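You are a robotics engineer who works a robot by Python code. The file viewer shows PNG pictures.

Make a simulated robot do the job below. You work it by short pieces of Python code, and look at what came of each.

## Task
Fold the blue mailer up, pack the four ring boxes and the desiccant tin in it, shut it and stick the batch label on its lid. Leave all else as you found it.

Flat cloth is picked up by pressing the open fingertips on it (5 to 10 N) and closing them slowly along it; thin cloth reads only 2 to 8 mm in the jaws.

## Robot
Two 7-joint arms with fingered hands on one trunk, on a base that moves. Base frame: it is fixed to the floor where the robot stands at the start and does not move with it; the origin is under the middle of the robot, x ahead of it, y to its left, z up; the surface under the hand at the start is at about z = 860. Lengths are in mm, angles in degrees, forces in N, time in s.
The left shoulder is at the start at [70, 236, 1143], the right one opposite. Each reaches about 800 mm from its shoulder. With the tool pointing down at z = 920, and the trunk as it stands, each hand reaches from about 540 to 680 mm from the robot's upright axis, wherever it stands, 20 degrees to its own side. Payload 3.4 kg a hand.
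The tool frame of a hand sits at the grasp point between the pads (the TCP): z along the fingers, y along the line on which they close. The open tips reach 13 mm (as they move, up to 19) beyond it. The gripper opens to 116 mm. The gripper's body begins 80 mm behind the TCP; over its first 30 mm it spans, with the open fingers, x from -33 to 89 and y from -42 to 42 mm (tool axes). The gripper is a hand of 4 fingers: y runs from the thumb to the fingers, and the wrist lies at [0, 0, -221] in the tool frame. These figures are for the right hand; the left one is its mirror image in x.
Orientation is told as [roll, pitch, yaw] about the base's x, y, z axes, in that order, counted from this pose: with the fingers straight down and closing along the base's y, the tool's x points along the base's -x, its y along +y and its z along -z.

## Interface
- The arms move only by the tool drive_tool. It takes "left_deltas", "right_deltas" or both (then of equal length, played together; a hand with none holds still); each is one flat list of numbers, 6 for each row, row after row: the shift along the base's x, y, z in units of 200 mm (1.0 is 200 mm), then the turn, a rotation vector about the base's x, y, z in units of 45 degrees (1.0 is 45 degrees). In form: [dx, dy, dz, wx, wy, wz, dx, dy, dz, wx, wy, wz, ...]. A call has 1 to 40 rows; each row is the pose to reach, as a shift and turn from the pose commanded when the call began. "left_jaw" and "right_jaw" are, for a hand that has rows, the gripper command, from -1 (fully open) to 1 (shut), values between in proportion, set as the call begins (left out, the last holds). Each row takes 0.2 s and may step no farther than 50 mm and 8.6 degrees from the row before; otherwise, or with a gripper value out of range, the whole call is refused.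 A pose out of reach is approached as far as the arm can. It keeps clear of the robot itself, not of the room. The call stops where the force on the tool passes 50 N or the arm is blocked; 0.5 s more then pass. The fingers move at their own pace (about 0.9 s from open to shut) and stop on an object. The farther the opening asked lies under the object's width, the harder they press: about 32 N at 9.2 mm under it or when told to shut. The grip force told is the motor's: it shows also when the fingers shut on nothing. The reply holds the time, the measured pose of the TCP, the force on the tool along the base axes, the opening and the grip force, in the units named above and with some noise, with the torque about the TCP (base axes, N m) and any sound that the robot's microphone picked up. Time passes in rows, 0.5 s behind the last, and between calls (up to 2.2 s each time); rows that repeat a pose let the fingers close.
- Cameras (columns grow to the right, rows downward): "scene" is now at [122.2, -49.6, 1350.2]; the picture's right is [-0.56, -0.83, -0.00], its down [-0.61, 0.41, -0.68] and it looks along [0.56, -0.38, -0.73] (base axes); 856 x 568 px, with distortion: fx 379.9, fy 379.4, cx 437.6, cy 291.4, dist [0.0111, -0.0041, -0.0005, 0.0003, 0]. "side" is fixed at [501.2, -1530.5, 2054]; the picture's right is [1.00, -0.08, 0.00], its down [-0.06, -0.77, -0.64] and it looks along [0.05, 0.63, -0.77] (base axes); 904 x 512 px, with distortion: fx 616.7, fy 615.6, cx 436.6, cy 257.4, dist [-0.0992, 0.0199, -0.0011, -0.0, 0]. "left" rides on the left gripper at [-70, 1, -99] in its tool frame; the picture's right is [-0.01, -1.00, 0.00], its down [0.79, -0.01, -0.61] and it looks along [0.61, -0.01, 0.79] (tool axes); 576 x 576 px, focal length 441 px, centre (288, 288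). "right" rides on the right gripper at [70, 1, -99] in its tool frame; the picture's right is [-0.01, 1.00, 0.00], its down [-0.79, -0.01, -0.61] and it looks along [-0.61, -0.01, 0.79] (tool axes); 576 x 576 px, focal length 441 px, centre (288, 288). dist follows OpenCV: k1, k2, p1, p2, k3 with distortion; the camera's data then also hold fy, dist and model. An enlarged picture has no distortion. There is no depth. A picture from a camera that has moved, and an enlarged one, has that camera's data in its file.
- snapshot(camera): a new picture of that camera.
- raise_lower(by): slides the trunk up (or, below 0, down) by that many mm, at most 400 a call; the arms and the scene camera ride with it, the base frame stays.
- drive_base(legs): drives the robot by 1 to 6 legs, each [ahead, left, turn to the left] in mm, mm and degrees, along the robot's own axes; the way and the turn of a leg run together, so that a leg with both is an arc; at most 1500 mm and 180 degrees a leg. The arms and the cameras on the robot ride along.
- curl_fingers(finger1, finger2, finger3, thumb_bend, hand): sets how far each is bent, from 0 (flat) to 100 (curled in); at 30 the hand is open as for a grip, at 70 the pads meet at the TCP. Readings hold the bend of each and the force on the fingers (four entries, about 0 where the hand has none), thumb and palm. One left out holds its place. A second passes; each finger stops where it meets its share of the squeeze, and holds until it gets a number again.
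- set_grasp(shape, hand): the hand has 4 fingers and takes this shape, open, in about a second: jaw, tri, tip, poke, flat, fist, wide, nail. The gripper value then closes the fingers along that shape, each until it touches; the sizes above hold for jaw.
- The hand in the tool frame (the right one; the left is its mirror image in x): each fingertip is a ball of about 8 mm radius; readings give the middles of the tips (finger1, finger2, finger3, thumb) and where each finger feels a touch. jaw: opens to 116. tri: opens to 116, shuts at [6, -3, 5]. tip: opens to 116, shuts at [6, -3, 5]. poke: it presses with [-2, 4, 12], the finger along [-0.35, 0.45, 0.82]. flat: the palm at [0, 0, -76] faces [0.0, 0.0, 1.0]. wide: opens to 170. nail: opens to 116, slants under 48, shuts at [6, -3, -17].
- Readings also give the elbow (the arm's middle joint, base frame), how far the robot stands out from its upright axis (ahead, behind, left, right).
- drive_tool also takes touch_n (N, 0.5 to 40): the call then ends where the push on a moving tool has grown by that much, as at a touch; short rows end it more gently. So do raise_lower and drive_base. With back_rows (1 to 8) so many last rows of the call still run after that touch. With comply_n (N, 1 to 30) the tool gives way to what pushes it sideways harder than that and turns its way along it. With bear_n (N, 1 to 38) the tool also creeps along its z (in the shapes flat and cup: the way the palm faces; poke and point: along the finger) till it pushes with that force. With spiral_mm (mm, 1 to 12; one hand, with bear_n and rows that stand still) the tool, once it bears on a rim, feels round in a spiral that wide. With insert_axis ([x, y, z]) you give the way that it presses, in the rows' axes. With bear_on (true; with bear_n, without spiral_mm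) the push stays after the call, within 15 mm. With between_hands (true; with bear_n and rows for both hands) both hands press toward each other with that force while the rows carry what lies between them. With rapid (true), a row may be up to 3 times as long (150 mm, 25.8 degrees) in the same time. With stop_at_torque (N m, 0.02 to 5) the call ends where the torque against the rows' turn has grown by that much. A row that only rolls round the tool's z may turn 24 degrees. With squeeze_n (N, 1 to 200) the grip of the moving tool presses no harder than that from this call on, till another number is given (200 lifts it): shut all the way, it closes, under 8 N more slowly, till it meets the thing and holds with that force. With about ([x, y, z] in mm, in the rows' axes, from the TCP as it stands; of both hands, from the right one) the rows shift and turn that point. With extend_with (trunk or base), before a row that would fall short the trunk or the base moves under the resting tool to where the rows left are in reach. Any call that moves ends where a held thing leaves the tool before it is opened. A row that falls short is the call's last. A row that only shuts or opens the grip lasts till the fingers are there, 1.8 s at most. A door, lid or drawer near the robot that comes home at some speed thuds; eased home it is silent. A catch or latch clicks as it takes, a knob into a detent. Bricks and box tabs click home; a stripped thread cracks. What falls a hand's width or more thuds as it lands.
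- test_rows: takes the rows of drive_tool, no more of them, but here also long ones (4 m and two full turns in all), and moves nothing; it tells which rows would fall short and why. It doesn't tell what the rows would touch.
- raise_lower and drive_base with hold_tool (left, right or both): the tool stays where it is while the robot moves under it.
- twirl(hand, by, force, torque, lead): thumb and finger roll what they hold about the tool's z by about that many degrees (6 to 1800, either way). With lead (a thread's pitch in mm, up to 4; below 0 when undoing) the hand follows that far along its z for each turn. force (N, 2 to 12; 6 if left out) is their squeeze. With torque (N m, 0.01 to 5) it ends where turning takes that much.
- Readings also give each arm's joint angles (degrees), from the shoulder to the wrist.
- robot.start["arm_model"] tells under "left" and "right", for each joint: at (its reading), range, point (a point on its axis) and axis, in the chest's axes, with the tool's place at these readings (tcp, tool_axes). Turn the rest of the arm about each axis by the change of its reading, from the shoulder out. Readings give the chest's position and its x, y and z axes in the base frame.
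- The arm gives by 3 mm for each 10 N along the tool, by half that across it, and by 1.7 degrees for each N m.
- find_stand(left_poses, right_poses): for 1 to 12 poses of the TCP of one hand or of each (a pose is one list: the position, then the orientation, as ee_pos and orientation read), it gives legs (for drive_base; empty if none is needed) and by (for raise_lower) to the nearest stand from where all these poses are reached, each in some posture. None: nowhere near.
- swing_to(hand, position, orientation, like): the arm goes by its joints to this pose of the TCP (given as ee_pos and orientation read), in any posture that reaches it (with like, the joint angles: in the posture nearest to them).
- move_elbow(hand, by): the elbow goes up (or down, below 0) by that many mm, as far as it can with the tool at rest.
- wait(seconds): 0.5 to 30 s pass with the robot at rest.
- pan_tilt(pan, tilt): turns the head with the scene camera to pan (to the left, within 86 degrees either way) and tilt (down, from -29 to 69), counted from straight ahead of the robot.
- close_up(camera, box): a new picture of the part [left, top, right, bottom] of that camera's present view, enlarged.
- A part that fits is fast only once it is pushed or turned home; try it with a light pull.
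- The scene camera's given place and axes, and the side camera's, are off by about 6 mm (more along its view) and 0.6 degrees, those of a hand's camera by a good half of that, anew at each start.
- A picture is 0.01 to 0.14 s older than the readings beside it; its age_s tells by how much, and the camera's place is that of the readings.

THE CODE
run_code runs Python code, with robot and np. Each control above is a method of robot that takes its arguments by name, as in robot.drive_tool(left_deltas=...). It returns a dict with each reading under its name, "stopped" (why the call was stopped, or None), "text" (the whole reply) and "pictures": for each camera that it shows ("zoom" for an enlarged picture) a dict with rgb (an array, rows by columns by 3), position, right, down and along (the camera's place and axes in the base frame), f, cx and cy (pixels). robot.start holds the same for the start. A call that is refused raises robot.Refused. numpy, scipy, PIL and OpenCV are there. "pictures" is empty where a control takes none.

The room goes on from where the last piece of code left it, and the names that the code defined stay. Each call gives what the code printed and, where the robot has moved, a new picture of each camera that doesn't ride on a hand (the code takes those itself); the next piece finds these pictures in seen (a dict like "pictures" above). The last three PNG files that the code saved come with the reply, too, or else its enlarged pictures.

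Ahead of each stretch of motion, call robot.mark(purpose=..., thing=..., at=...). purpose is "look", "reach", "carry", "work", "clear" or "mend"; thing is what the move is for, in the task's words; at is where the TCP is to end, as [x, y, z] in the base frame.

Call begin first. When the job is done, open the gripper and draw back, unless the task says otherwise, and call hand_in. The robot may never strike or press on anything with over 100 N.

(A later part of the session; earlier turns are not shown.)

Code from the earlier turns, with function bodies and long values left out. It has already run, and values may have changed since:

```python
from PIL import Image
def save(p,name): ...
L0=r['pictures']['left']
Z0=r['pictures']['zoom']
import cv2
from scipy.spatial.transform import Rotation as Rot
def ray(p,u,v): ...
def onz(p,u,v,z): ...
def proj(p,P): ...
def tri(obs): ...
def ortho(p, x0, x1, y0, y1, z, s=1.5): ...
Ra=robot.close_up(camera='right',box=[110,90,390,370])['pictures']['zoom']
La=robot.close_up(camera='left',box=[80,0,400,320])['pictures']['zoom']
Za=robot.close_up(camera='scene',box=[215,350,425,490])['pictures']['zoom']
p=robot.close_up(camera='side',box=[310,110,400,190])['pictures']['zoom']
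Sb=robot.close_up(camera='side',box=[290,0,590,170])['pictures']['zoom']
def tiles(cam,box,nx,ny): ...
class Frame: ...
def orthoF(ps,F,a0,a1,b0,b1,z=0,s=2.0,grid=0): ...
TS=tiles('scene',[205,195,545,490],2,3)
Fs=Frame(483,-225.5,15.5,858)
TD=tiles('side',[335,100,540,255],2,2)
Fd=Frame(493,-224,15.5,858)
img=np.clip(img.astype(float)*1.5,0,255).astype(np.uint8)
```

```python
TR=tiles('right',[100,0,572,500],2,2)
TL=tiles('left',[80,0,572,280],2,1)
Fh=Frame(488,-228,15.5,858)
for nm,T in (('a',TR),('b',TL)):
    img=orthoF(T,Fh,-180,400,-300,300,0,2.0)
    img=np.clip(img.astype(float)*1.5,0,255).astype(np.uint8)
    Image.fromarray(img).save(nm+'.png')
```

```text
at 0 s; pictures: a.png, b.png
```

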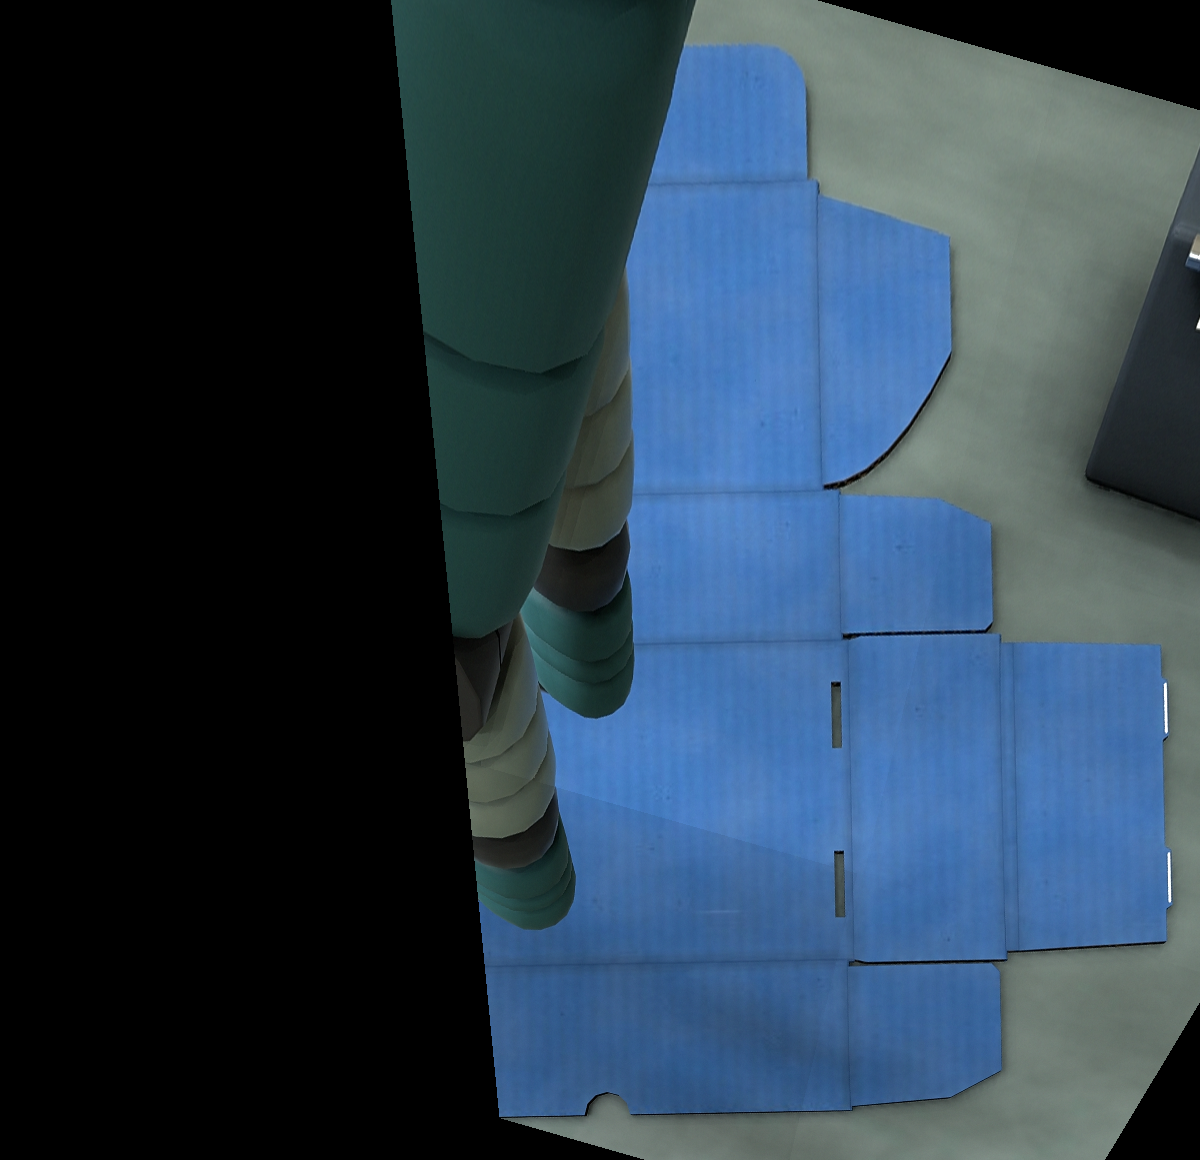

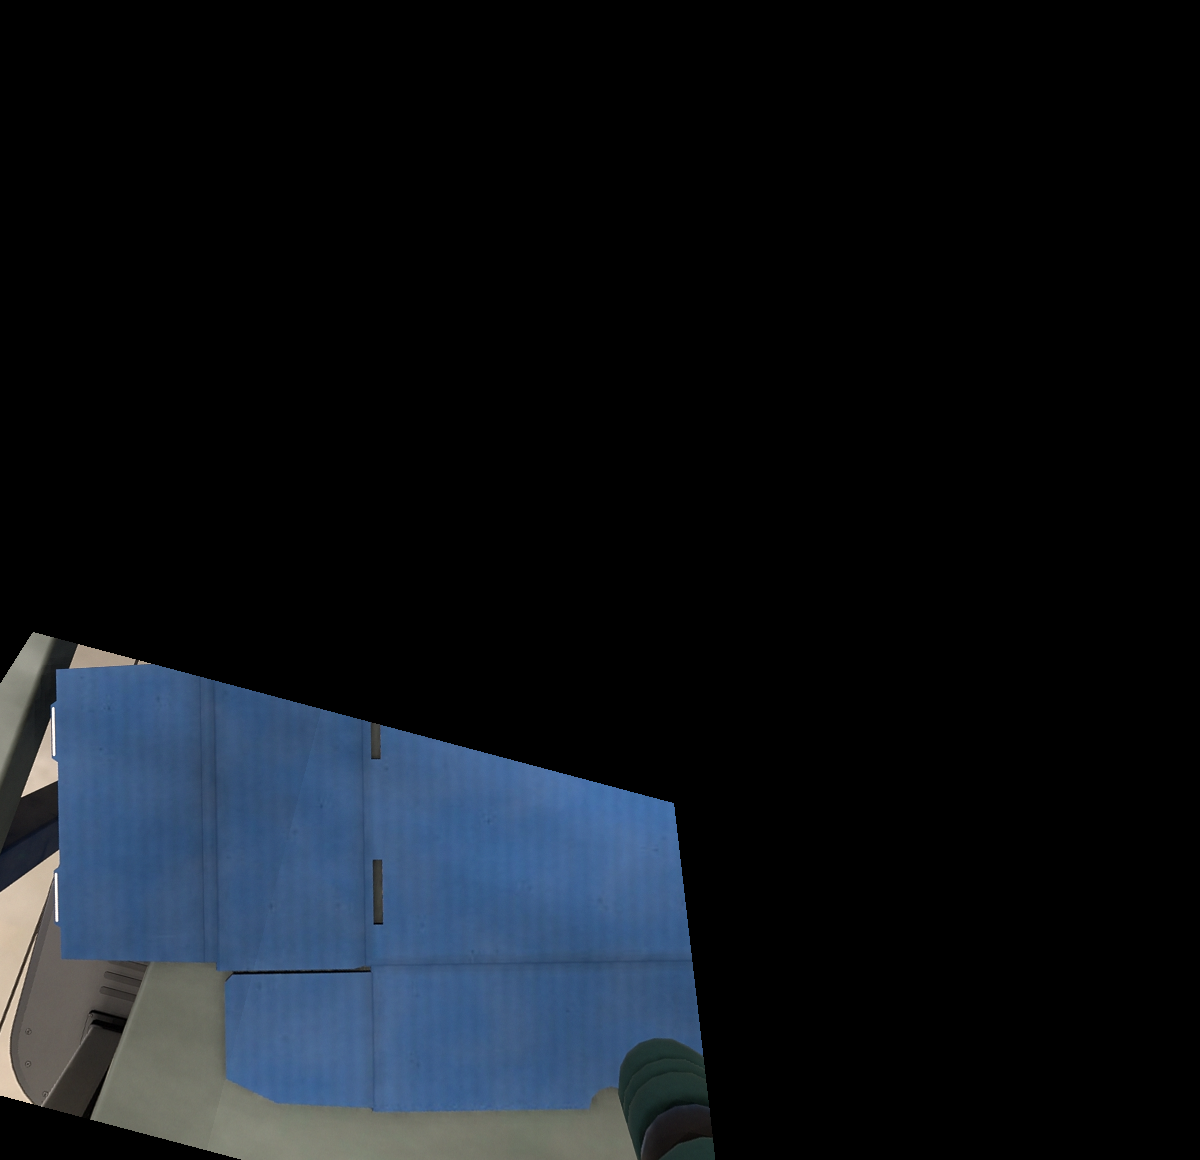

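```python
R_down=np.array([[-1,0,0],[0,1,0],[0,0,-1.]])
def ori2R(o): return Rot.from_euler('xyz',o,degrees=True).as_matrix()@R_down
def R2ori(R): return Rot.from_matrix(R@R_down.T).as_euler('xyz',degrees=True)
def tips(st,h): return np.array(st[h+'_fingertips'])@ori2R(st[h+'_orientation']).T+np.array(st[h+'_ee_pos'])
ST=robot.start
def crop_tips(cam,base,half):
    outs=[];ps=[]
    for h in ('left','right'):
        T=np.array([[-19,66,5],[19,66,5],[19,-66,5],[-19,-66,5]],float)
        if h=='right': T[:,0]*=-1
        T=T@ori2R(ST[h+'_orientation']).T+np.array(ST[h+'_ee_pos'])
        for t in T:
            u,v=proj(base,t)[0]
            H,W=base['rgb'].shape[:2]
            p=robot.close_up(camera=cam,box=[int(u-half*W/H),int(v-half),int(u+half*W/H),int(v+half)])['pictures']['zoom']
            uv=proj(p,t)[0]; rr=8*p['f']/((t-p['position'])@p['along'])
            M=np.float32([[1,0,150-uv[0]],[0,1,150-uv[1]]])
            im=cv2.warpAffine(p['rgb'],M,(300,300))
            im=np.clip(im*1.6,0,255).astype(np.uint8)
            cv2.circle(im,(150,150),int(rr),(255,0,0),1)
            outs.append(im); ps.append((p,t,uv))
    return np.vstack([np.hstack(outs[:4]),np.hstack(outs[4:])]),ps
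im,PS_scene=crop_tips('scene',ST['pictures']['scene'],45); Image.fromarray(im).save('a.png')
im,PS_side=crop_tips('side',ST['pictures']['side'],28); Image.fromarray(im).save('b.png')
```

```text
at 0 s; pictures: a.png, b.png
```

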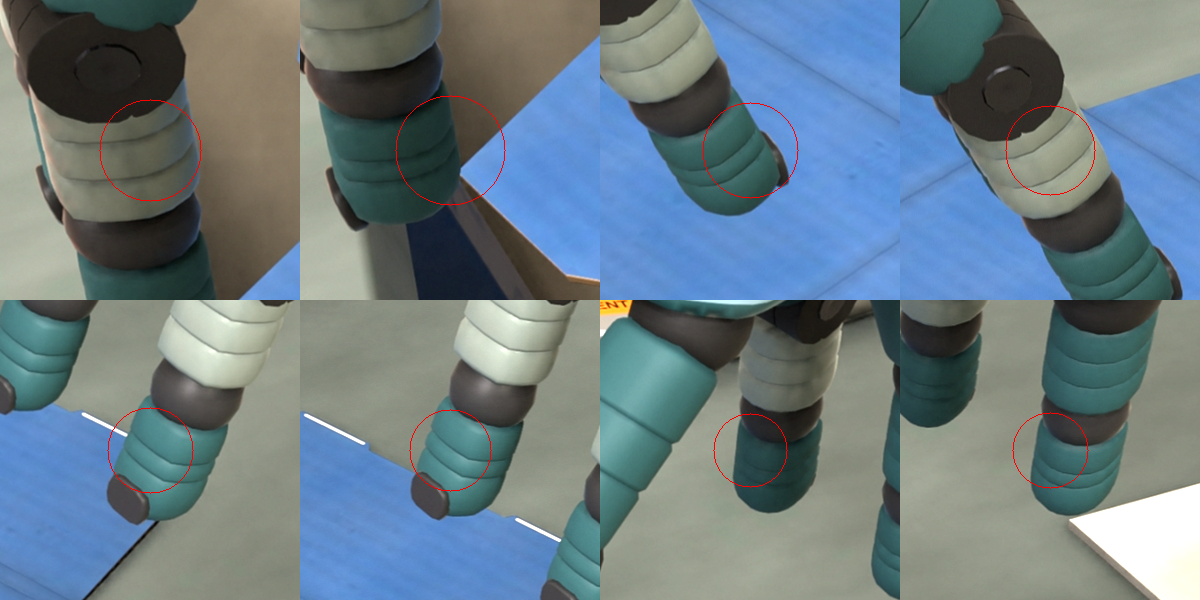

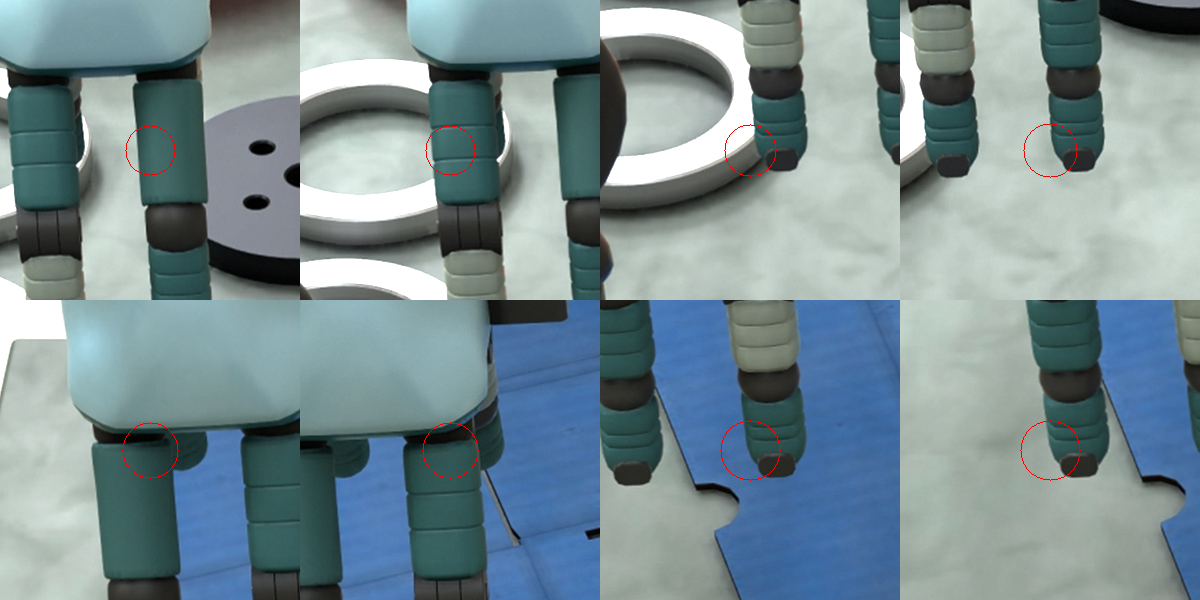

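```python
from scipy.optimize import least_squares
CORR={c:np.zeros(6) for c in ('scene','side','left','right')}
def camR(p): return np.stack([p['right'],p['down'],p['along']],1)
def corr(p,c):
    if isinstance(c,str): c=CORR[c]
    q=dict(p); R=camR(p); q['position']=p['position']+R@c[:3]
    R2=R@Rot.from_rotvec(np.radians(c[3:])).as_matrix()
    q['right'],q['down'],q['along']=R2[:,0],R2[:,1],R2[:,2]; return q
base={'scene':TS[0],'side':TD[0],'right':TR[0],'left':TL[0]}
Fr={'scene':Fs,'side':Fd,'right':Fh,'left':Fh}
# features: name -> (a,b) symbolic
obs={'scene':{'sBL':(369,715),'sFL':(369,882),'sBR':(832.5,717),'sFR':(832.5,884),'iBL':(48.5,651),'iFL':(48,943),'iBR':(1151,656),'wL':(249.5,242),'wR':(954,246),'fL':(360,1104),'fR':(838,1106),'lL':(378,184)},
'side':{'sBL':(362,713.5),'sFL':(363.5,878),'sBR':(822,711),'sFR':(823.5,876),'iBL':(44.5,654),'iBR':(1138,648),'iFR':(1141,936),'wL':(237.5,246),'wR':(936,242),'fR':(835,1095),'lL':(366,187),'lR':(808,184)},
'right':{'sBR':(836.5,715),'sFR':(839.5,884),'iBR':(1160,646),'iFR':(1166,941),'wR':(949,238),'fR':(851,1109),'lR':(818,181)},
'left':{'sFL':(378,892),'iBL':(56.5,670),'iFL':(62,959),'fL':(374,1110)}}
def feat(n,g):
    sa,sb,ia,ib,wa,wb,fa,fb,la,lb=g
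    s=1 if n[-1]=='L' else -1
    if n[0]=='s': return [sa*(1 if n[1]=='B' else -1),s*sb,0]
    if n[0]=='i': return [ia*(1 if n[1]=='B' else -1),s*ib,0]
    if n[0]=='w': return [wa,s*wb,0]
    if n[0]=='f': return [fa,s*fb,0]
    if n[0]=='l': return [la,s*lb,0]
O=[]
for c,d in obs.items():
    for n,(x,y) in d.items():
        O.append((c,n,proj(base[c],Fr[c].w([400-y/2,300-x/2,0]))[0]))
TO=[]
for c,PSx,d in (('scene',PS_scene,{1:(100,166),2:(128,168),4:(157,178),5:(161,176),6:(172,176),7:(171,177)}),('side',PS_side,{2:(180,145),3:(177,145),6:(177,145),7:(179,145)})):
    for i,xy in d.items():
        p,t,uv=PSx[i]; TO.append((c,p,t,uv+np.array(xy)-150))
cams=['scene','side','left','right']
def res(x):
    F=Frame(x[0],x[1],x[2],x[3]); g=x[4:14]; C={c:x[14+6*i:20+6*i] for i,c in enumerate(cams)}
    r=[]
    for c,n,uv in O:
        p=corr(base[c],C[c]); o,d=ray(p,*uv); r+=list(np.cross(F.w(feat(n,g))-o,d)/0.4)
    for c,p,t,uv in TO:
        o,d=ray(corr(p,C[c]),*uv); r+=list(np.cross(t-o,d)/0.8)
    for c in cams:
        k=1 if c in('scene','side') else .55
        r+=list(C[c][:3]/(k*np.array([5,5,8])))+list(C[c][3:]/(k*.5))
    return np.array(r)
x0=np.r_[488,-228,15.5,858,41,115,73,274,277,175,-151,119,306,111,np.zeros(24)]
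s=least_squares(res,x0); x=s.x
cov=np.sqrt(np.diag(np.linalg.inv(s.jac.T@s.jac)))
print('cost',s.cost,len(s.fun)); print(x[:14]); print(cov[:14])
for i,c in enumerate(cams): CORR[c]=x[14+6*i:20+6*i]; print(c,np.round(CORR[c],2))
F0=Frame(*x[:4])
```

```text
cost 17.20763830130677 159
[ 485.4 -228.6   16.2  863.3   41.1  114.2   71.7  271.6  273.4  173.4 -150.   118.   302.6  109.9]
[0.5 0.5 0.1 0.7 0.2 0.3 0.2 0.5 0.8 0.4 0.4 0.3 0.8 0.3]
scene [ 5.1 -4.1  9.3  0.2 -0.5 -0.7]
side [ 3.3 -3.4 -2.4 -0.2 -0.4 -0.1]
left [-2.1  1.1 -2.4 -0.2 -0.1  0.3]
right [ 5.5 -0.6  5.5 -0.2  0.   0.4]
at 0 s; pictures: none, as the robot has not moved
```

```python
def zoom(cam,box): return corr(robot.close_up(camera=cam,box=[int(v) for v in box])['pictures']['zoom'],cam)
def snap(cam): return corr(robot.snapshot(camera=cam)['pictures'][cam],cam)
SC=corr(ST['pictures']['scene'],'scene'); SD=corr(ST['pictures']['side'],'side')
W0=Frame(0,0,0,860)
Ts=[corr(p,'side') for p in tiles('side',[240,0,620,508],2,4)]
Image.fromarray(orthoF(Ts,W0,150,1000,-1150,350,0,0.9,50)).save('a.png')
Ts2=[corr(p,'scene') for p in tiles('scene',[4,60,850,562],3,3)]
Image.fromarray(orthoF(Ts2,W0,150,1000,-1150,350,0,0.9,50)).save('b.png')
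```

```text
at 0 s; pictures: a.png, b.png
```

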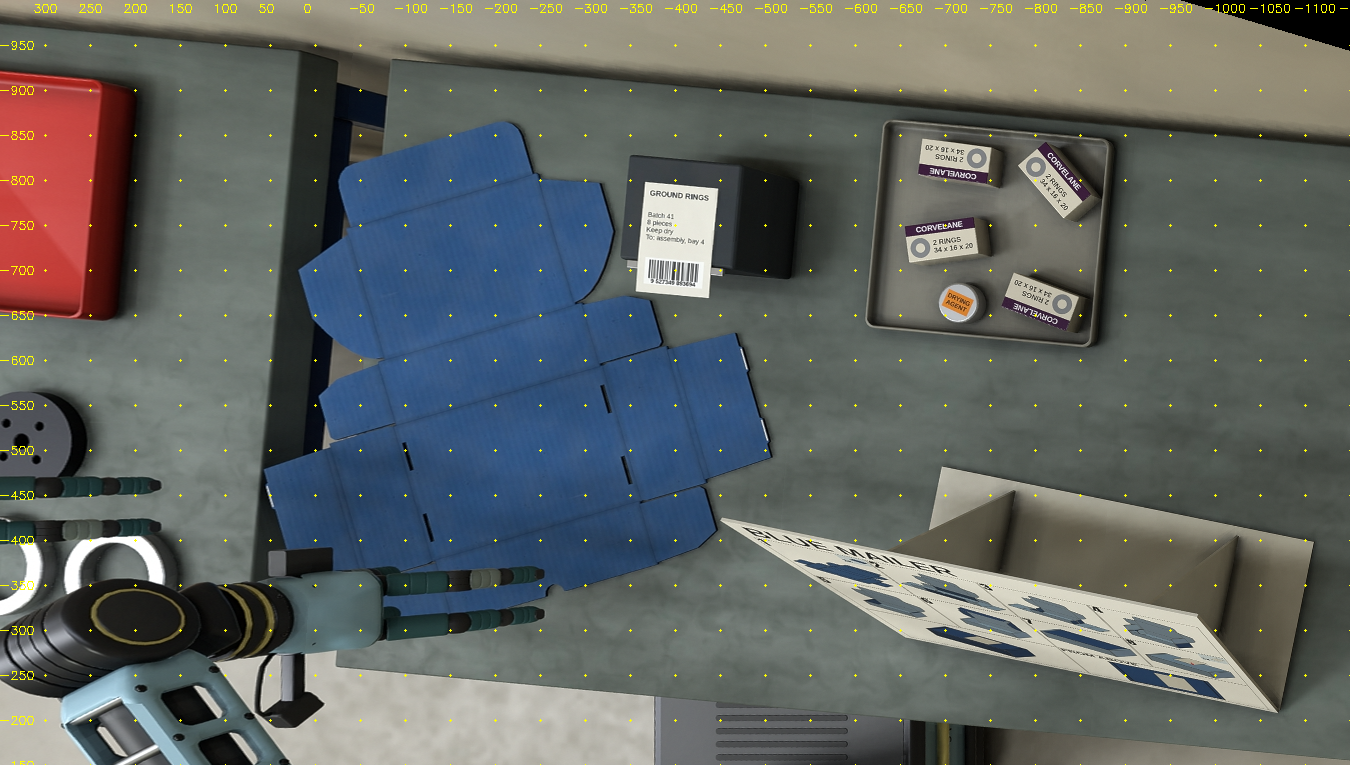

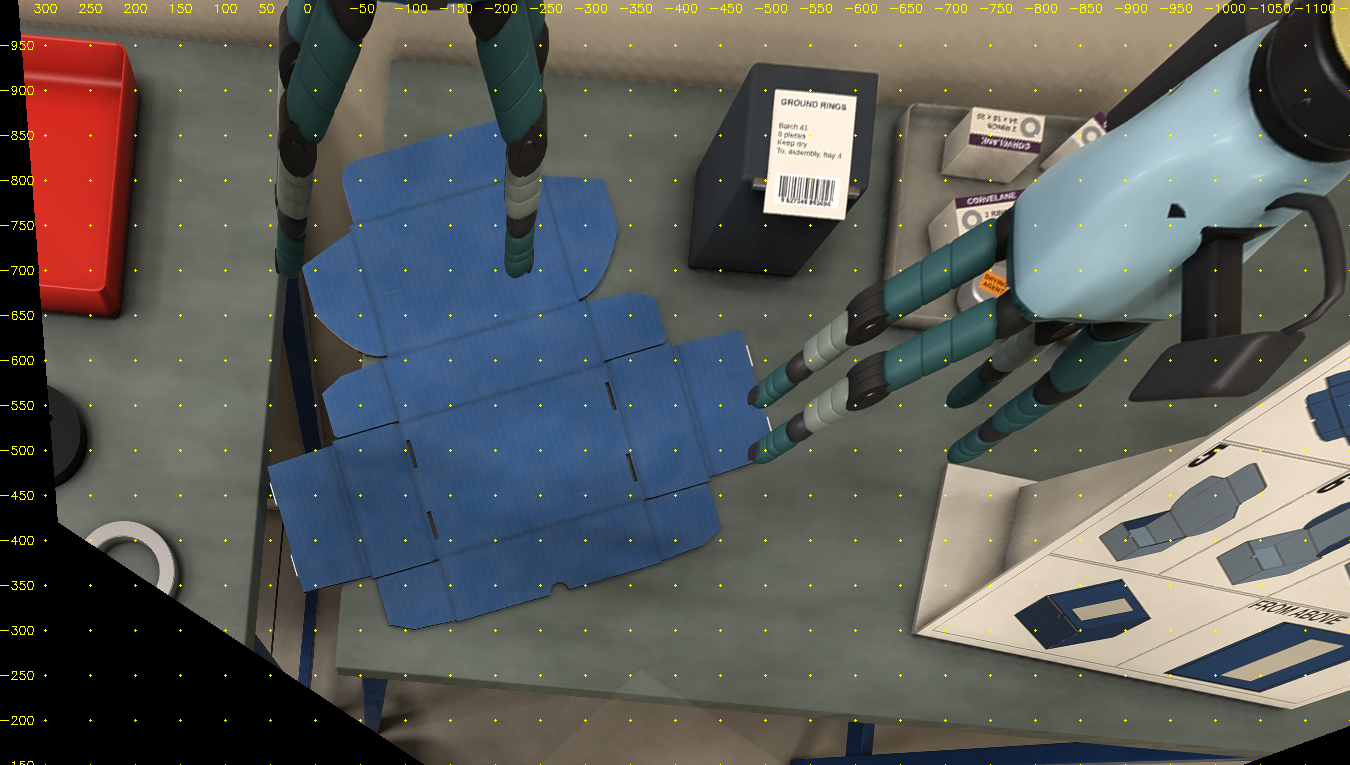

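```python
def planeview(ps,o,eu,ev,u0,u1,v0,v1,s=3,grid=20):
    us=u0+(np.arange(int((u1-u0)*s))+.5)/s; vs=v0+(np.arange(int((v1-v0)*s))+.5)/s
    U,V=np.meshgrid(us,vs); P=o+U.reshape(-1,1)*eu+V.reshape(-1,1)*ev
    img=np.zeros(U.shape+(3,),np.uint8)
    for p in ps:
        uv=proj(p,P).reshape(U.shape+(2,)).astype(np.float32); H,W=p['rgb'].shape[:2]
        m=(uv[...,0]>1)&(uv[...,0]<W-2)&(uv[...,1]>1)&(uv[...,1]<H-2)
        img[m]=cv2.remap(p['rgb'],uv[...,0],uv[...,1],cv2.INTER_CUBIC)[m]
    img=np.clip(img*1.4,0,255).astype(np.uint8)
    for v in np.arange(np.ceil(v0/grid)*grid,v1,grid):
        cv2.putText(img,'%d'%v,(2,int((v-v0)*s)+4),0,0.4,(255,255,0),1)
        for u in np.arange(np.ceil(u0/grid)*grid,u1,grid): cv2.circle(img,(int((u-u0)*s),int((v-v0)*s)),1,(255,0,0),-1)
    for u in np.arange(np.ceil(u0/grid)*grid,u1,grid): cv2.putText(img,'%d'%u,(int((u-u0)*s)-12,12),0,0.4,(255,255,0),1)
    return img
Rl=ori2R(ST['left_orientation']); pl=np.array(ST['left_ee_pos'])
p=zoom('scene',[90,0,420,330])
a=planeview([p],pl+Rl@[19,0,0],-Rl[:,1],Rl[:,2],-110,110,-240,30)
Rr=ori2R(ST['right_orientation']); pr=np.array(ST['right_ee_pos'])
p=zoom('side',[280,40,400,195])
b=planeview([p],pr+Rr@[0,0,0],-Rr[:,0],Rr[:,2],-110,110,-240,30)
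Image.fromarray(np.hstack([a,b])).save('a.png')
p=zoom('scene',[480,0,700,270]); save(p,'b.png')
p=zoom('side',[120,0,420,340]); save(p,'c.png')
```

```text
at 0 s; pictures: a.png, b.png, c.png
```

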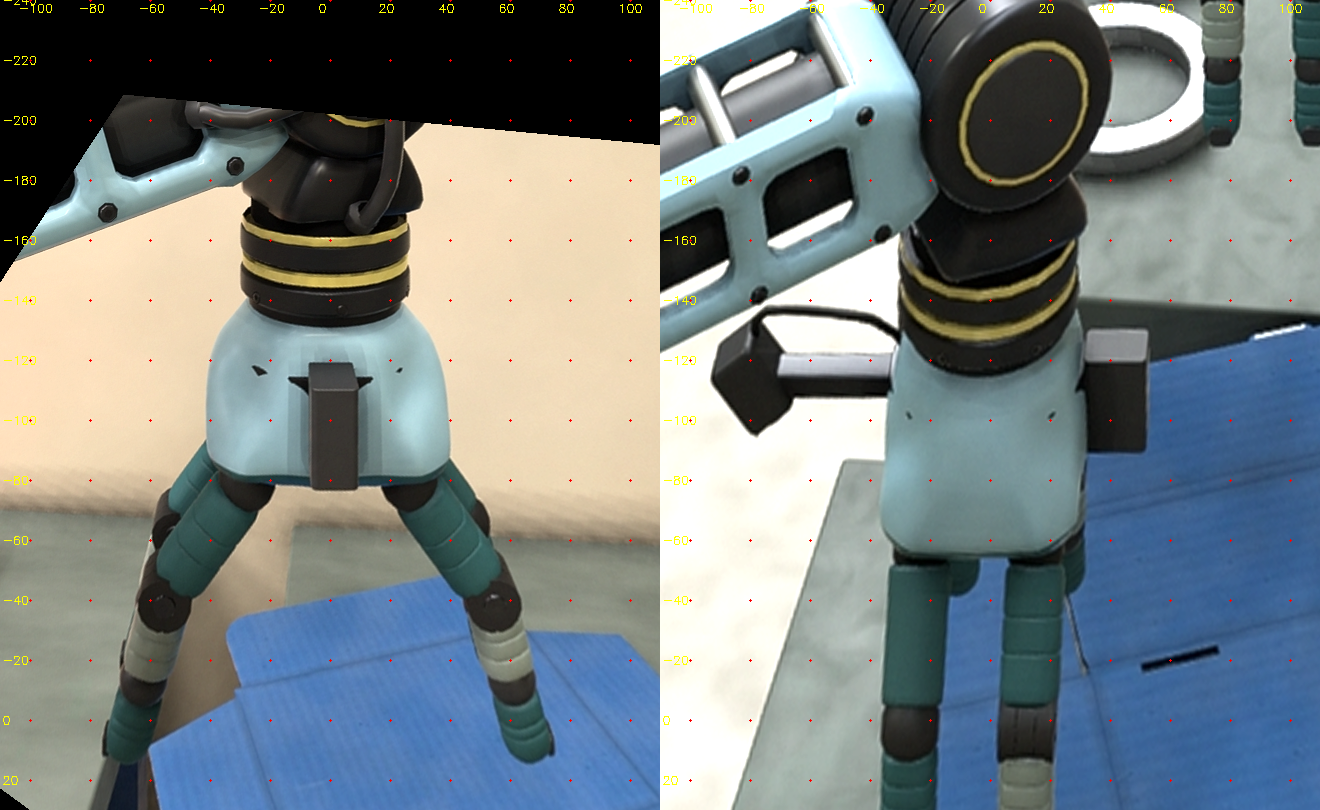

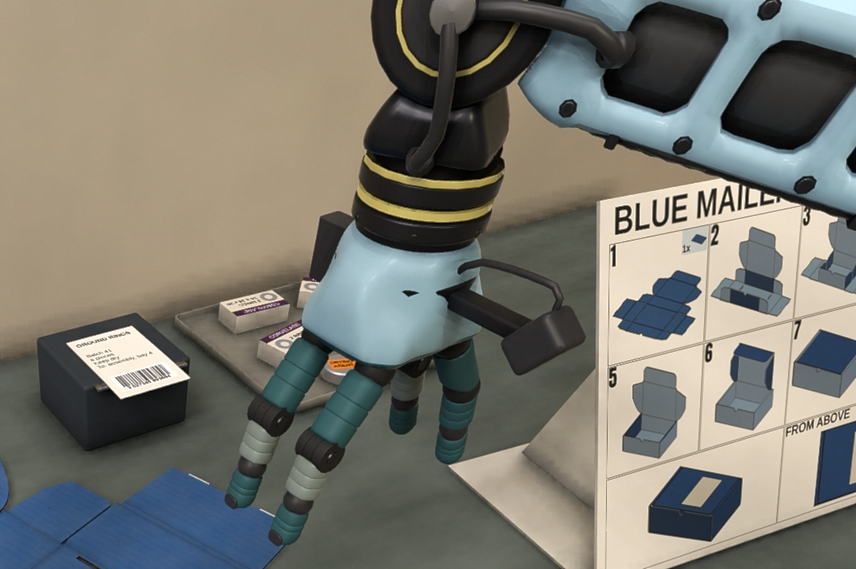

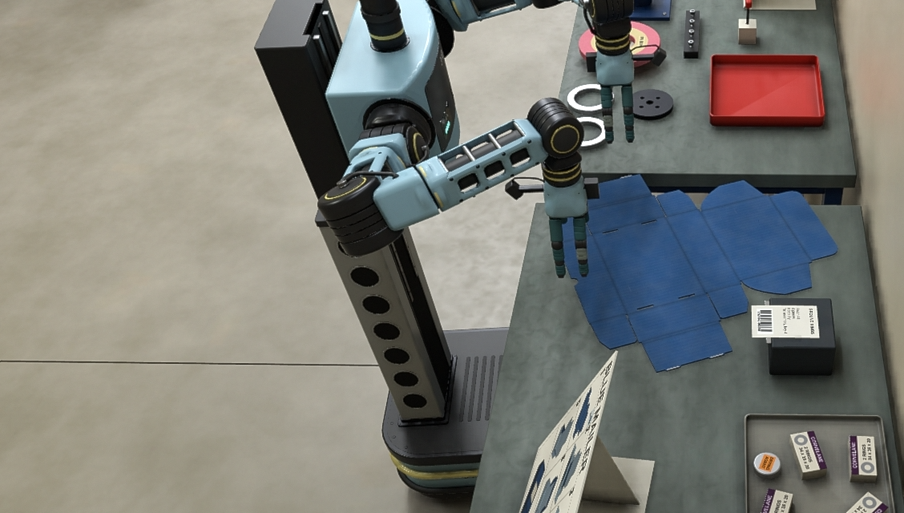

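```python
src='''
import numpy as np, cv2
from scipy.spatial.transform import Rotation as Rot, Slerp
def unit(v): v=np.array(v,float); return v/np.linalg.norm(v)
def rotm(ax,deg): return Rot.from_rotvec(unit(ax)*np.radians(deg)).as_matrix()
def Rzy(z,y):
    z=unit(z); y=np.array(y,float); y=unit(y-z*(y@z)); return np.stack([np.cross(y,z),y,z],1)
def Rzc(h,z,cam):
    # tool z and the side on which the hand camera stands
    z=unit(z); c=np.array(cam,float); c=unit(c-z*(c@z)); x=c if h=='right' else -c
    return np.stack([x,np.cross(z,x),z],1)
def _rod(ax,t):
    K=np.array([[0,-ax[2],ax[1]],[ax[2],0,-ax[0]],[-ax[1],ax[0],0]]); return np.eye(3)+np.sin(t)*K+(1-np.cos(t))*K@K
class Arm:
    def __init__(s,m):
        s.at=np.array(m['at']); s.rng=np.array(m['range']); s.pt=np.array(m['point']); s.ax=np.array([unit(a) for a in m['axis']])
        s.tcp=np.array(m['tcp']); s.R0=Rot.from_matrix(np.array(m['tool_axes']).T).as_matrix()
    def fk(s,q):
        R=np.eye(3); t=np.zeros(3); P=[];A=[]
        for i in range(7):
            P.append(R@s.pt[i]+t); A.append(R@s.ax[i])
            Ri=_rod(s.ax[i],np.radians(q[i]-s.at[i])); t=t+R@(s.pt[i]-Ri@s.pt[i]); R=R@Ri
        return R@s.tcp+t,R@s.R0,np.array(P),np.array(A)
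    def margin(s,q): return np.minimum(q-s.rng[:,0],s.rng[:,1]-q)
    def ik(s,p,R,q,it=60,ns=0.5):
        q=np.array(q,float)
        for k in range(it):
            p0,R0,P,A=s.fk(q)
            e=np.r_[(p-p0)/200,Rot.from_matrix(R@R0.T).as_rotvec()]
            if np.linalg.norm(e)<1e-3 and k>6: break
            J=np.vstack([np.cross(A,p0-P).T/200,A.T])
            mid=s.rng.mean(1); hw=(s.rng[:,1]-s.rng[:,0])/2; u=(q-mid)/hw
            W=np.diag(1/(1+8*u**8))
            Ji=W@J.T@np.linalg.inv(J@W@J.T+2e-3*np.eye(6))
            n=np.linalg.norm(e); e=e*min(1,.4/max(n,1e-9))
            dq=Ji@e+(np.eye(7)-Ji@J)@(-ns*0.15*u**5)
            q=np.clip(q+np.degrees(dq),s.rng[:,0]+1,s.rng[:,1]-1)
        p0,R0,P,A=s.fk(q)
        return q,np.linalg.norm(p-p0),np.degrees(np.linalg.norm(Rot.from_matrix(R@R0.T).as_rotvec()))
def finger_pts(y,z=5.):
    B=np.array([26.,-80]);T=np.array([y,z]);d=np.linalg.norm(T-B);L1,L2=50.5,45
    d=min(d,L1+L2-1e-3); a=np.arctan2(*(T-B))+np.arccos((L1*L1+d*d-L2*L2)/(2*L1*d))
    return B,B+L1*np.array([np.sin(a),np.cos(a)]),T
def hand_spheres(h,w,ys=None):
    S=[];N=[]; m=1 if h=='right' else -1
    for i,(sx,sy) in enumerate(((1,1),(-1,1),(-1,-1),(1,-1))):
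        B,K,T=finger_pts(8+w/2) if ys is None else finger_pts(*ys[i])
        for t in np.linspace(0,1,6): P=B+(K-B)*t; S.append([m*sx*19,sy*P[0],P[1],10]);N.append('f%d prox'%(i+1))
        for t in np.linspace(0,1,9)[1:]: P=K+(T-K)*t; S.append([m*sx*19,sy*P[0],P[1],9-t]);N.append('f%d %s'%(i+1,'tip' if t>.8 else 'dist'))
    for x in (-19,0,19):
        for y in (-28,-9,9,28):
            for z in (-91,-110): S.append([x,y,z,15]);N.append('palm')
    for z in (-135,-155,-175): S.append([0,0,z,33]);N.append('neck')
    S.append([0,0,-221,48]);N.append('wrist')
    for x in (42,58): S.append([m*x,0,-112,12]);N.append('cam')
    for y in (-8,8): S.append([m*76,y,-110,17]);N.append('cam')
    for z in (-98,-118): S.append([-m*43,0,z,12]);N.append('block')
    return np.array(S,float),N
# mailer: frame a (to the lid), b (left), z up from the table; hinges in mid board
TH=1.5
def mailer(q):
    g=lambda k:q.get(k,0.)
    out={}
    def H(par,pt,ax,ang):
        R,t=par; Ri=rotm(ax,ang); pt=np.array(pt,float); return R@Ri,t+R@(pt-Ri@pt)
    I=(np.eye(3),np.array([0,0,TH]))
    def add(n,T,poly): out[n]=(T[0],T[1],np.array(poly,float))
    add('base',I,[(-78,-120),(78,-120),(78,120),(-78,120)])
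    Fw=H(I,(-78,0,0),(0,1,0),g('front')); add('front',Fw,[(-78,-118),(-78,118),(-150,118),(-150,-118)])
    Bw=H(I,(78,0,0),(0,-1,0),g('back')); add('back',Bw,[(78,-118),(78,118),(151,118),(151,-118)])
    Ld=H(Bw,(151,0,0),(0,-1,0),g('lid')); add('lid',Ld,[(151,-110),(151,110),(302.6,110),(302.6,-110)])
    Tk=H(Ld,(302.6,0,0),(0,-1,0),g('tuck')); add('tuck',Tk,[(302.6,-105),(302.6,105),(352,105),(364,99),(369,86),(369,-86),(364,-99),(352,-105)])
    for s,n in ((1,'L'),(-1,'R')):
        ear=[(80,118),(80,187),(85,191.5),(133,191.5),(145,166),(148,118)]
        add('earF'+n,H(Fw,(0,s*118,0),(s,0,0),g('earF'+n)),[(-a,s*b) for a,b in ear])
        add('earB'+n,H(Bw,(0,s*118,0),(s,0,0),g('earB'+n)),[(a,s*b) for a,b in ear])
        add('wing'+n,H(Ld,(0,s*110,0),(s,0,0),g('wing'+n)),[(a,s*b) for a,b in [(153,110),(157,123),(168,137),(186,153),(217,173.4),(273.4,173.4),(295,110)]])
        O=H(I,(0,s*120,0),(s,0,0),g('out'+n)); add('out'+n,O,[(-79.5,s*120),(79.5,s*120),(79.5,s*194),(-79.5,s*194)])
        Sp=H(O,(0,s*194,0),(s,0,0),g('in'+n)/2); add('sp'+n,Sp,[(-75,s*194),(75,s*194),(75,s*200),(-75,s*200)])
        In=H(Sp,(0,s*200,0),(s,0,0),g('in'+n)/2); add('in'+n,In,[(-75,s*200),(75,s*200),(71.7,s*271.6),(-71.7,s*271.6)])
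    return out
def poly3(pan): R,t,P=pan; return np.c_[P,np.zeros(len(P))]@R.T+t
def pdist(pan,X):
    R,t,P=pan; L=(X-t)@R; xy=L[:,:2]
    A=P;B=np.roll(P,-1,0);E=B-A
    D=xy[:,None]-A[None]; tt=np.clip((D*E).sum(2)/(E*E).sum(1),0,1)
    d=np.linalg.norm(D-tt[...,None]*E,axis=2).min(1)
    cr=E[None,:,0]*D[...,1]-E[None,:,1]*D[...,0]
    ins=(cr>=0).all(1)|(cr<=0).all(1)
    return np.hypot(np.where(ins,0,d),L[:,2])-TH
def clear(h,w,p,R,q,lim=12,ys=None):
    S,N=hand_spheres(h,w,ys); X=S[:,:3]@R.T+p; o={}
    for n,pan in mailer(q).items():
        d=pdist(pan,X)-S[:,3]; i=d.argmin()
        if d[i]<lim: o[n]=(round(float(d[i]),1),N[i])
    return o
'''
open('mdl.py','w').write(src); exec(src)
ARM={h:Arm(ST['arm_model'][h]) for h in ('left','right')}
def chest(st): return np.array(st['chest position']),Rot.from_matrix(np.array(st['chest axes']).T).as_matrix()
c,Rc=chest(ST)
for h in ARM:
    p,R,P,A=ARM[h].fk(np.array(ST[h+'_joint angles'])); print(Rc@p+c,ST[h+'_ee_pos'],R2ori(Rc@R),Rc@P[3]+c,np.linalg.norm(P[3]-P[1]),np.linalg.norm(P[5]-P[3]))
q=np.array([0,0,0,2,0,0,0.]); print(ARM['left'].fk(q)[2],ARM['left'].fk(q)[1]);print(ARM['right'].fk(q)[2],ARM['right'].fk(q)[1])
FB=Frame(F0.o[0],F0.o[1],F0.th,860.3)
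def drawbox(p,F,q,col=(255,255,0),img=None,names=None):
    img=np.ascontiguousarray(np.clip(p['rgb']*1.3,0,255).astype(np.uint8)) if img is None else img
    for n,pan in mailer(q).items():
        if names and n not in names: continue
        uv=proj(p,F.w(poly3(pan))); cv2.polylines(img,[np.int32(uv*16)],True,col,1,cv2.LINE_AA,4)
    return img
Image.fromarray(drawbox(corr(Z0,'scene'),FB,{})).save('a.png')
p=zoom('scene',[200,400,560,568]); save({'rgb':np.clip(p['rgb']*1.8,0,255).astype(np.uint8)},'b.png')
p=zoom('scene',[600,220,856,420]); save({'rgb':np.clip(p['rgb']*1.8,0,255).astype(np.uint8)},'c.png')
```

```text
[ 449.3  -78.4 1098.4] [450.7, -80.5, 1098.0] [-0.1 -0.1  0.1] [ 325.4  186.4 1232.2] 275.00925349981276 304.83570808516157
[ 365.5 -385.8 1063.6] [367.1, -387.2, 1062.6] [ 0.  -0.2  0.1] [  86.3 -496.3 1228.9] 274.971651897646 304.88202463505206
[[  67.3  171.3   -0.1]
 [  67.3  238.2   -0.2]
 [  67.6  238.1  -82.3]
 [  96.7  237.7 -273.7]
 [  71.6  237.5 -371.7]
 [  79.4  237.2 -578. ]
 [  81.5  237.1 -633. ]] [[-0.  1.  0.]
 [ 1.  0. -0.]
 [-0.  0. -1.]]
[[  67.3 -167.1    0.6]
 [  67.3 -234.     0.7]
 [  67.5 -234.1  -81.3]
 [  96.5 -234.6 -272.7]
 [  71.5 -234.7 -370.8]
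 [  79.2 -235.1 -577.1]
 [  81.3 -235.2 -632.1]] [[-0.  1.  0.]
 [ 1.  0. -0.]
 [-0.  0. -1.]]
at 0 s; pictures: a.png, b.png, c.png
```

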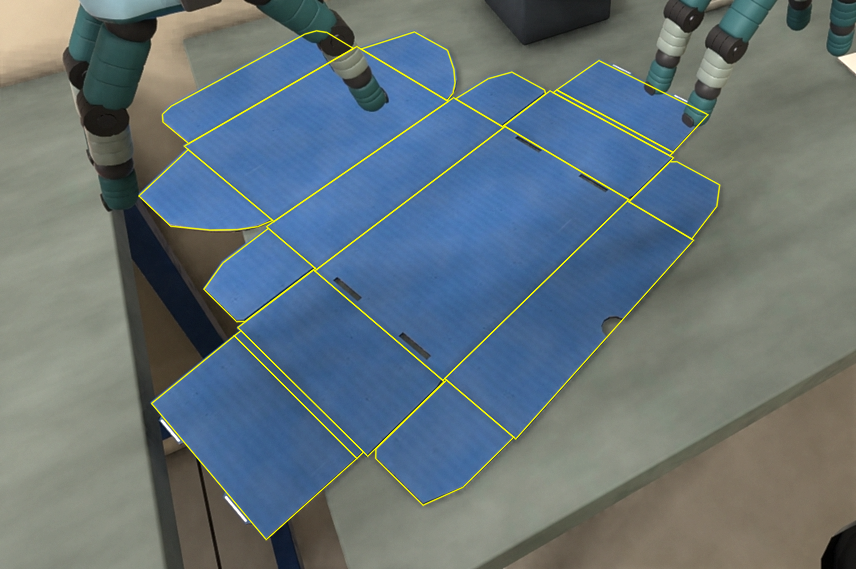

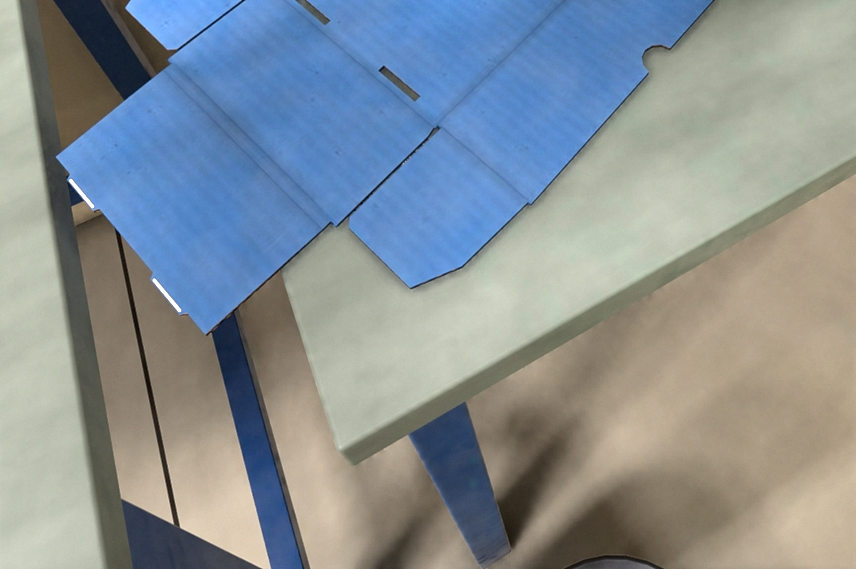

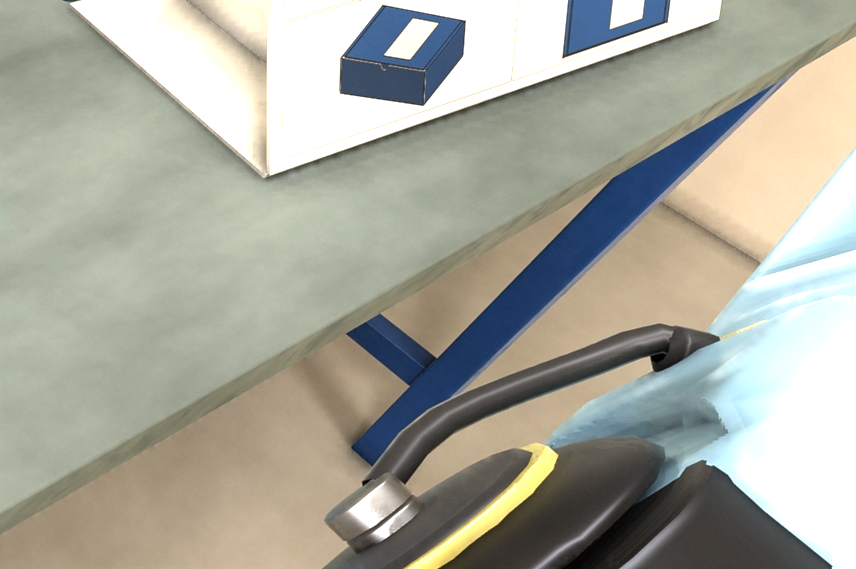

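```python
pb=zoom('scene',[200,400,560,568]); pc=zoom('scene',[600,220,856,420])
print('legL',onz(pb,483,567,0),onz(pb,511,552,0),'legR',onz(pc,352,447,0),onz(pc,372,465,0))
for z in (150,200,250): print('base',z,onz(pb,610,555,z),onz(pb,570,567,z),onz(pb,660,567,z))
L0c=corr(L0,'left')
for z in (150,200,250): print(z,onz(L0c,160,190,z),onz(L0c,165,240,z),onz(L0c,205,282,z))
pd=zoom('side',[120,0,420,340])
for z in (150,200,250): print(z,onz(pd,383,425,z),onz(pd,420,460,z),onz(pd,480,463,z),onz(pd,500,329,z))
def seq_ik(h,poses,stand,q0=None,tries=6):
    x,y,hd,dz=stand; Rc=rotm((0,0,1),hd); c=np.array([x,y,1142.5+dz])+Rc@[7.7,-1.7,0]
    best=None; rs=np.random.RandomState(0); A=ARM[h]
    for k in range(tries):
        q=(np.array(q0) if q0 is not None else np.array([40,50,0,80,0,0,0.]))+(rs.uniform(-1,1,7)*[40,40,60,30,120,80,120] if k else 0)
        q=np.clip(q,A.rng[:,0]+5,A.rng[:,1]-5); out=[]
        for i,(p,R) in enumerate(poses):
            q,e,er=A.ik(Rc.T@(p-c),Rc.T@R,q,it=80 if i==0 else 30); out.append((q,e,er))
        sc=min(min(A.margin(o[0]).min(),30)-o[1]-3*o[2] for o in out)
        if best is None or sc>best[0]: best=(sc,out)
    return best
def slerp(R0,R1,t): return Rot.from_rotvec(t*Rot.from_matrix(R1@R0.T).as_rotvec()).as_matrix()@R0
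def sm(t): t=np.clip(t,0,1); return t*t*(3-2*t)
def backpose(phi,tipab,dn,tilt,yaw,w,camsign):
    # lower finger pair's middle at tipab, dn under the panel's mid plane; tilt from the panel's normal; yaw in the panel
    hdir=np.array([np.sin(np.radians(yaw)),-np.cos(np.radians(yaw)),0])
    z=hdir*np.sin(np.radians(tilt))+np.array([0,0,-np.cos(np.radians(tilt))])
    low=-hdir*np.cos(np.radians(tilt))+np.array([0,0,-np.sin(np.radians(tilt))])
    R=Rzy(z,low*camsign)
    p=np.array([tipab[0],tipab[1],TH-dn])-low*(8+w/2)-z*6
    Q=rotm((0,-1,0),phi); o=np.array([78,0,TH])
    return Q@(p-o)+o,Q@R
def tabclear(h,w,p,R):
    S,N=hand_spheres(h,w); X=S[:,:3]@R.T+p; T=Frame(260,-24,-5.1,860.3).l(X); o={}
    for n,lo,hi in (('table',(0,-1400,-30),(680,0,0)),('table2',(0,100,-45),(690,1400,0))):
        d=np.linalg.norm(np.maximum(0,np.maximum(np.array(lo)-T,T-np.array(hi))),axis=1)-S[:,3]; i=d.argmin()
        if d[i]<20: o[n]=(round(float(d[i]),1),N[i])
    return o
keysA=[(0,(182,178),-10,32,25),(0,(184,172),8,32,25),(0,(194,150),13,32,25),(8,(194,148),9.5,45,22),(20,(192,140),9.5,65,15),(35,(186,110),9.5,85,5),(60,(185,103),9.5,90,-5),(90,(185,103),9.5,90,-15),(115,(185,103),9.5,90,-20)]
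for k in keysA:
    p,R=backpose(*k,30,1); print(k,p,clear('left',30,p,R,{'back':k[0]}),tabclear('left',30,FB.w(p),FB.R@R),'cam',-R[:,0])
```

```text
legL [288.7 -52.    0. ] [282.7 -87.2   0. ] legR [  205.5 -1361.1     0. ] [  173.9 -1357.8     0. ]
base 150 [ 205.2 -170.4  150. ] [ 220.1 -129.3  150. ] [ 167.8 -208.5  150. ]
base 200 [ 201.9 -165.8  200. ] [ 216.3 -126.4  200. ] [ 166.1 -202.3  200. ]
base 250 [ 198.7 -161.1  250. ] [ 212.4 -123.5  250. ] [ 164.4 -196.   250. ]
150 [ 27.3 250.2 150. ] [-122.3  262.2  150. ] [-267.4  167.3  150. ]
200 [ 50.8 234.7 200. ] [-91.6 246.1 200. ] [-229.8  155.7  200. ]
250 [ 74.3 219.1 250. ] [-61.  229.9 250. ] [-192.3  144.1  250. ]
150 [-252.3  -31.5  150. ] [-138.9 -154.1  150. ] [  17.3 -175.4  150. ] [ 35.5 298.6 150. ]
200 [-232.4  -70.7  200. ] [-122.  -190.1  200. ] [  30.1 -210.9  200. ] [ 47.8 250.7 200. ]
250 [-212.6 -110.   250. ] [-105.2 -226.1  250. ] [  42.9 -246.4  250. ] [ 60.1 202.8 250. ]
(0, (182, 178), -10, 32, 25) [188.9 163.2  28.8] {} {} cam [ 0.9  0.4 -0. ]
(0, (184, 172), 8, 32, 25) [190.9 157.2  10.8] {'earBL': (9.0, 'f2 dist'), 'wingL': (6.9, 'f1 tip')} {'table': (11.0, 'f3 tip'), 'table2': (11.1, 'f1 prox')} cam [ 0.9  0.4 -0. ]
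(0, (194, 150), 13, 32, 25) [200.9 135.2   5.8] {'lid': (2.7, 'f3 tip'), 'earBL': (9.0, 'f2 prox'), 'wingL': (-2.7, 'f1 dist')} {'table': (5.1, 'f2 tip')} cam [ 0.9  0.4 -0. ]
(8, (194, 148), 9.5, 45, 22) [195.8 136.9  29.2] {'earBL': (8.8, 'f2 prox'), 'wingL': (-3.7, 'f1 dist')} {'table': (5.8, 'f2 tip')} cam [0.9 0.4 0.1]
(20, (192, 140), 9.5, 65, 15) [181.4 135.9  53.9] {'earBL': (11.4, 'f2 prox'), 'wingL': (-0.4, 'f1 tip')} {'table': (18.1, 'f2 tip')} cam [0.9 0.3 0.3]
(35, (186, 110), 9.5, 85, 5) [158.2 114.   74.7] {'back': (9.1, 'f2 tip'), 'lid': (-0.1, 'f2 tip'), 'wingL': (-0.1, 'f1 tip')} {} cam [0.8 0.1 0.6]
(60, (185, 103), 9.5, 90, -5) [120.1 109.  101.4] {'back': (8.4, 'f2 tip'), 'lid': (-0.0, 'f2 tip'), 'wingL': (0.9, 'f2 tip')} {} cam [ 0.5 -0.1  0.9]
(90, (185, 103), 9.5, 90, -15) [ 64.5 108.8 110.1] {'back': (9.0, 'f2 tip'), 'lid': (-0.0, 'f1 tip'), 'wingL': (0.1, 'f2 tip')} {} cam [ 0.  -0.3  1. ]
(115, (185, 103), 9.5, 90, -20) [ 19.7 108.6  94.6] {'back': (9.5, 'f2 tip'), 'lid': (-0.0, 'f1 tip'), 'wingL': (-1.6, 'palm')} {} cam [-0.4 -0.3  0.9]
at 0 s; pictures: 073_zoom.png, 074_zoom.png, 075_zoom.png
```

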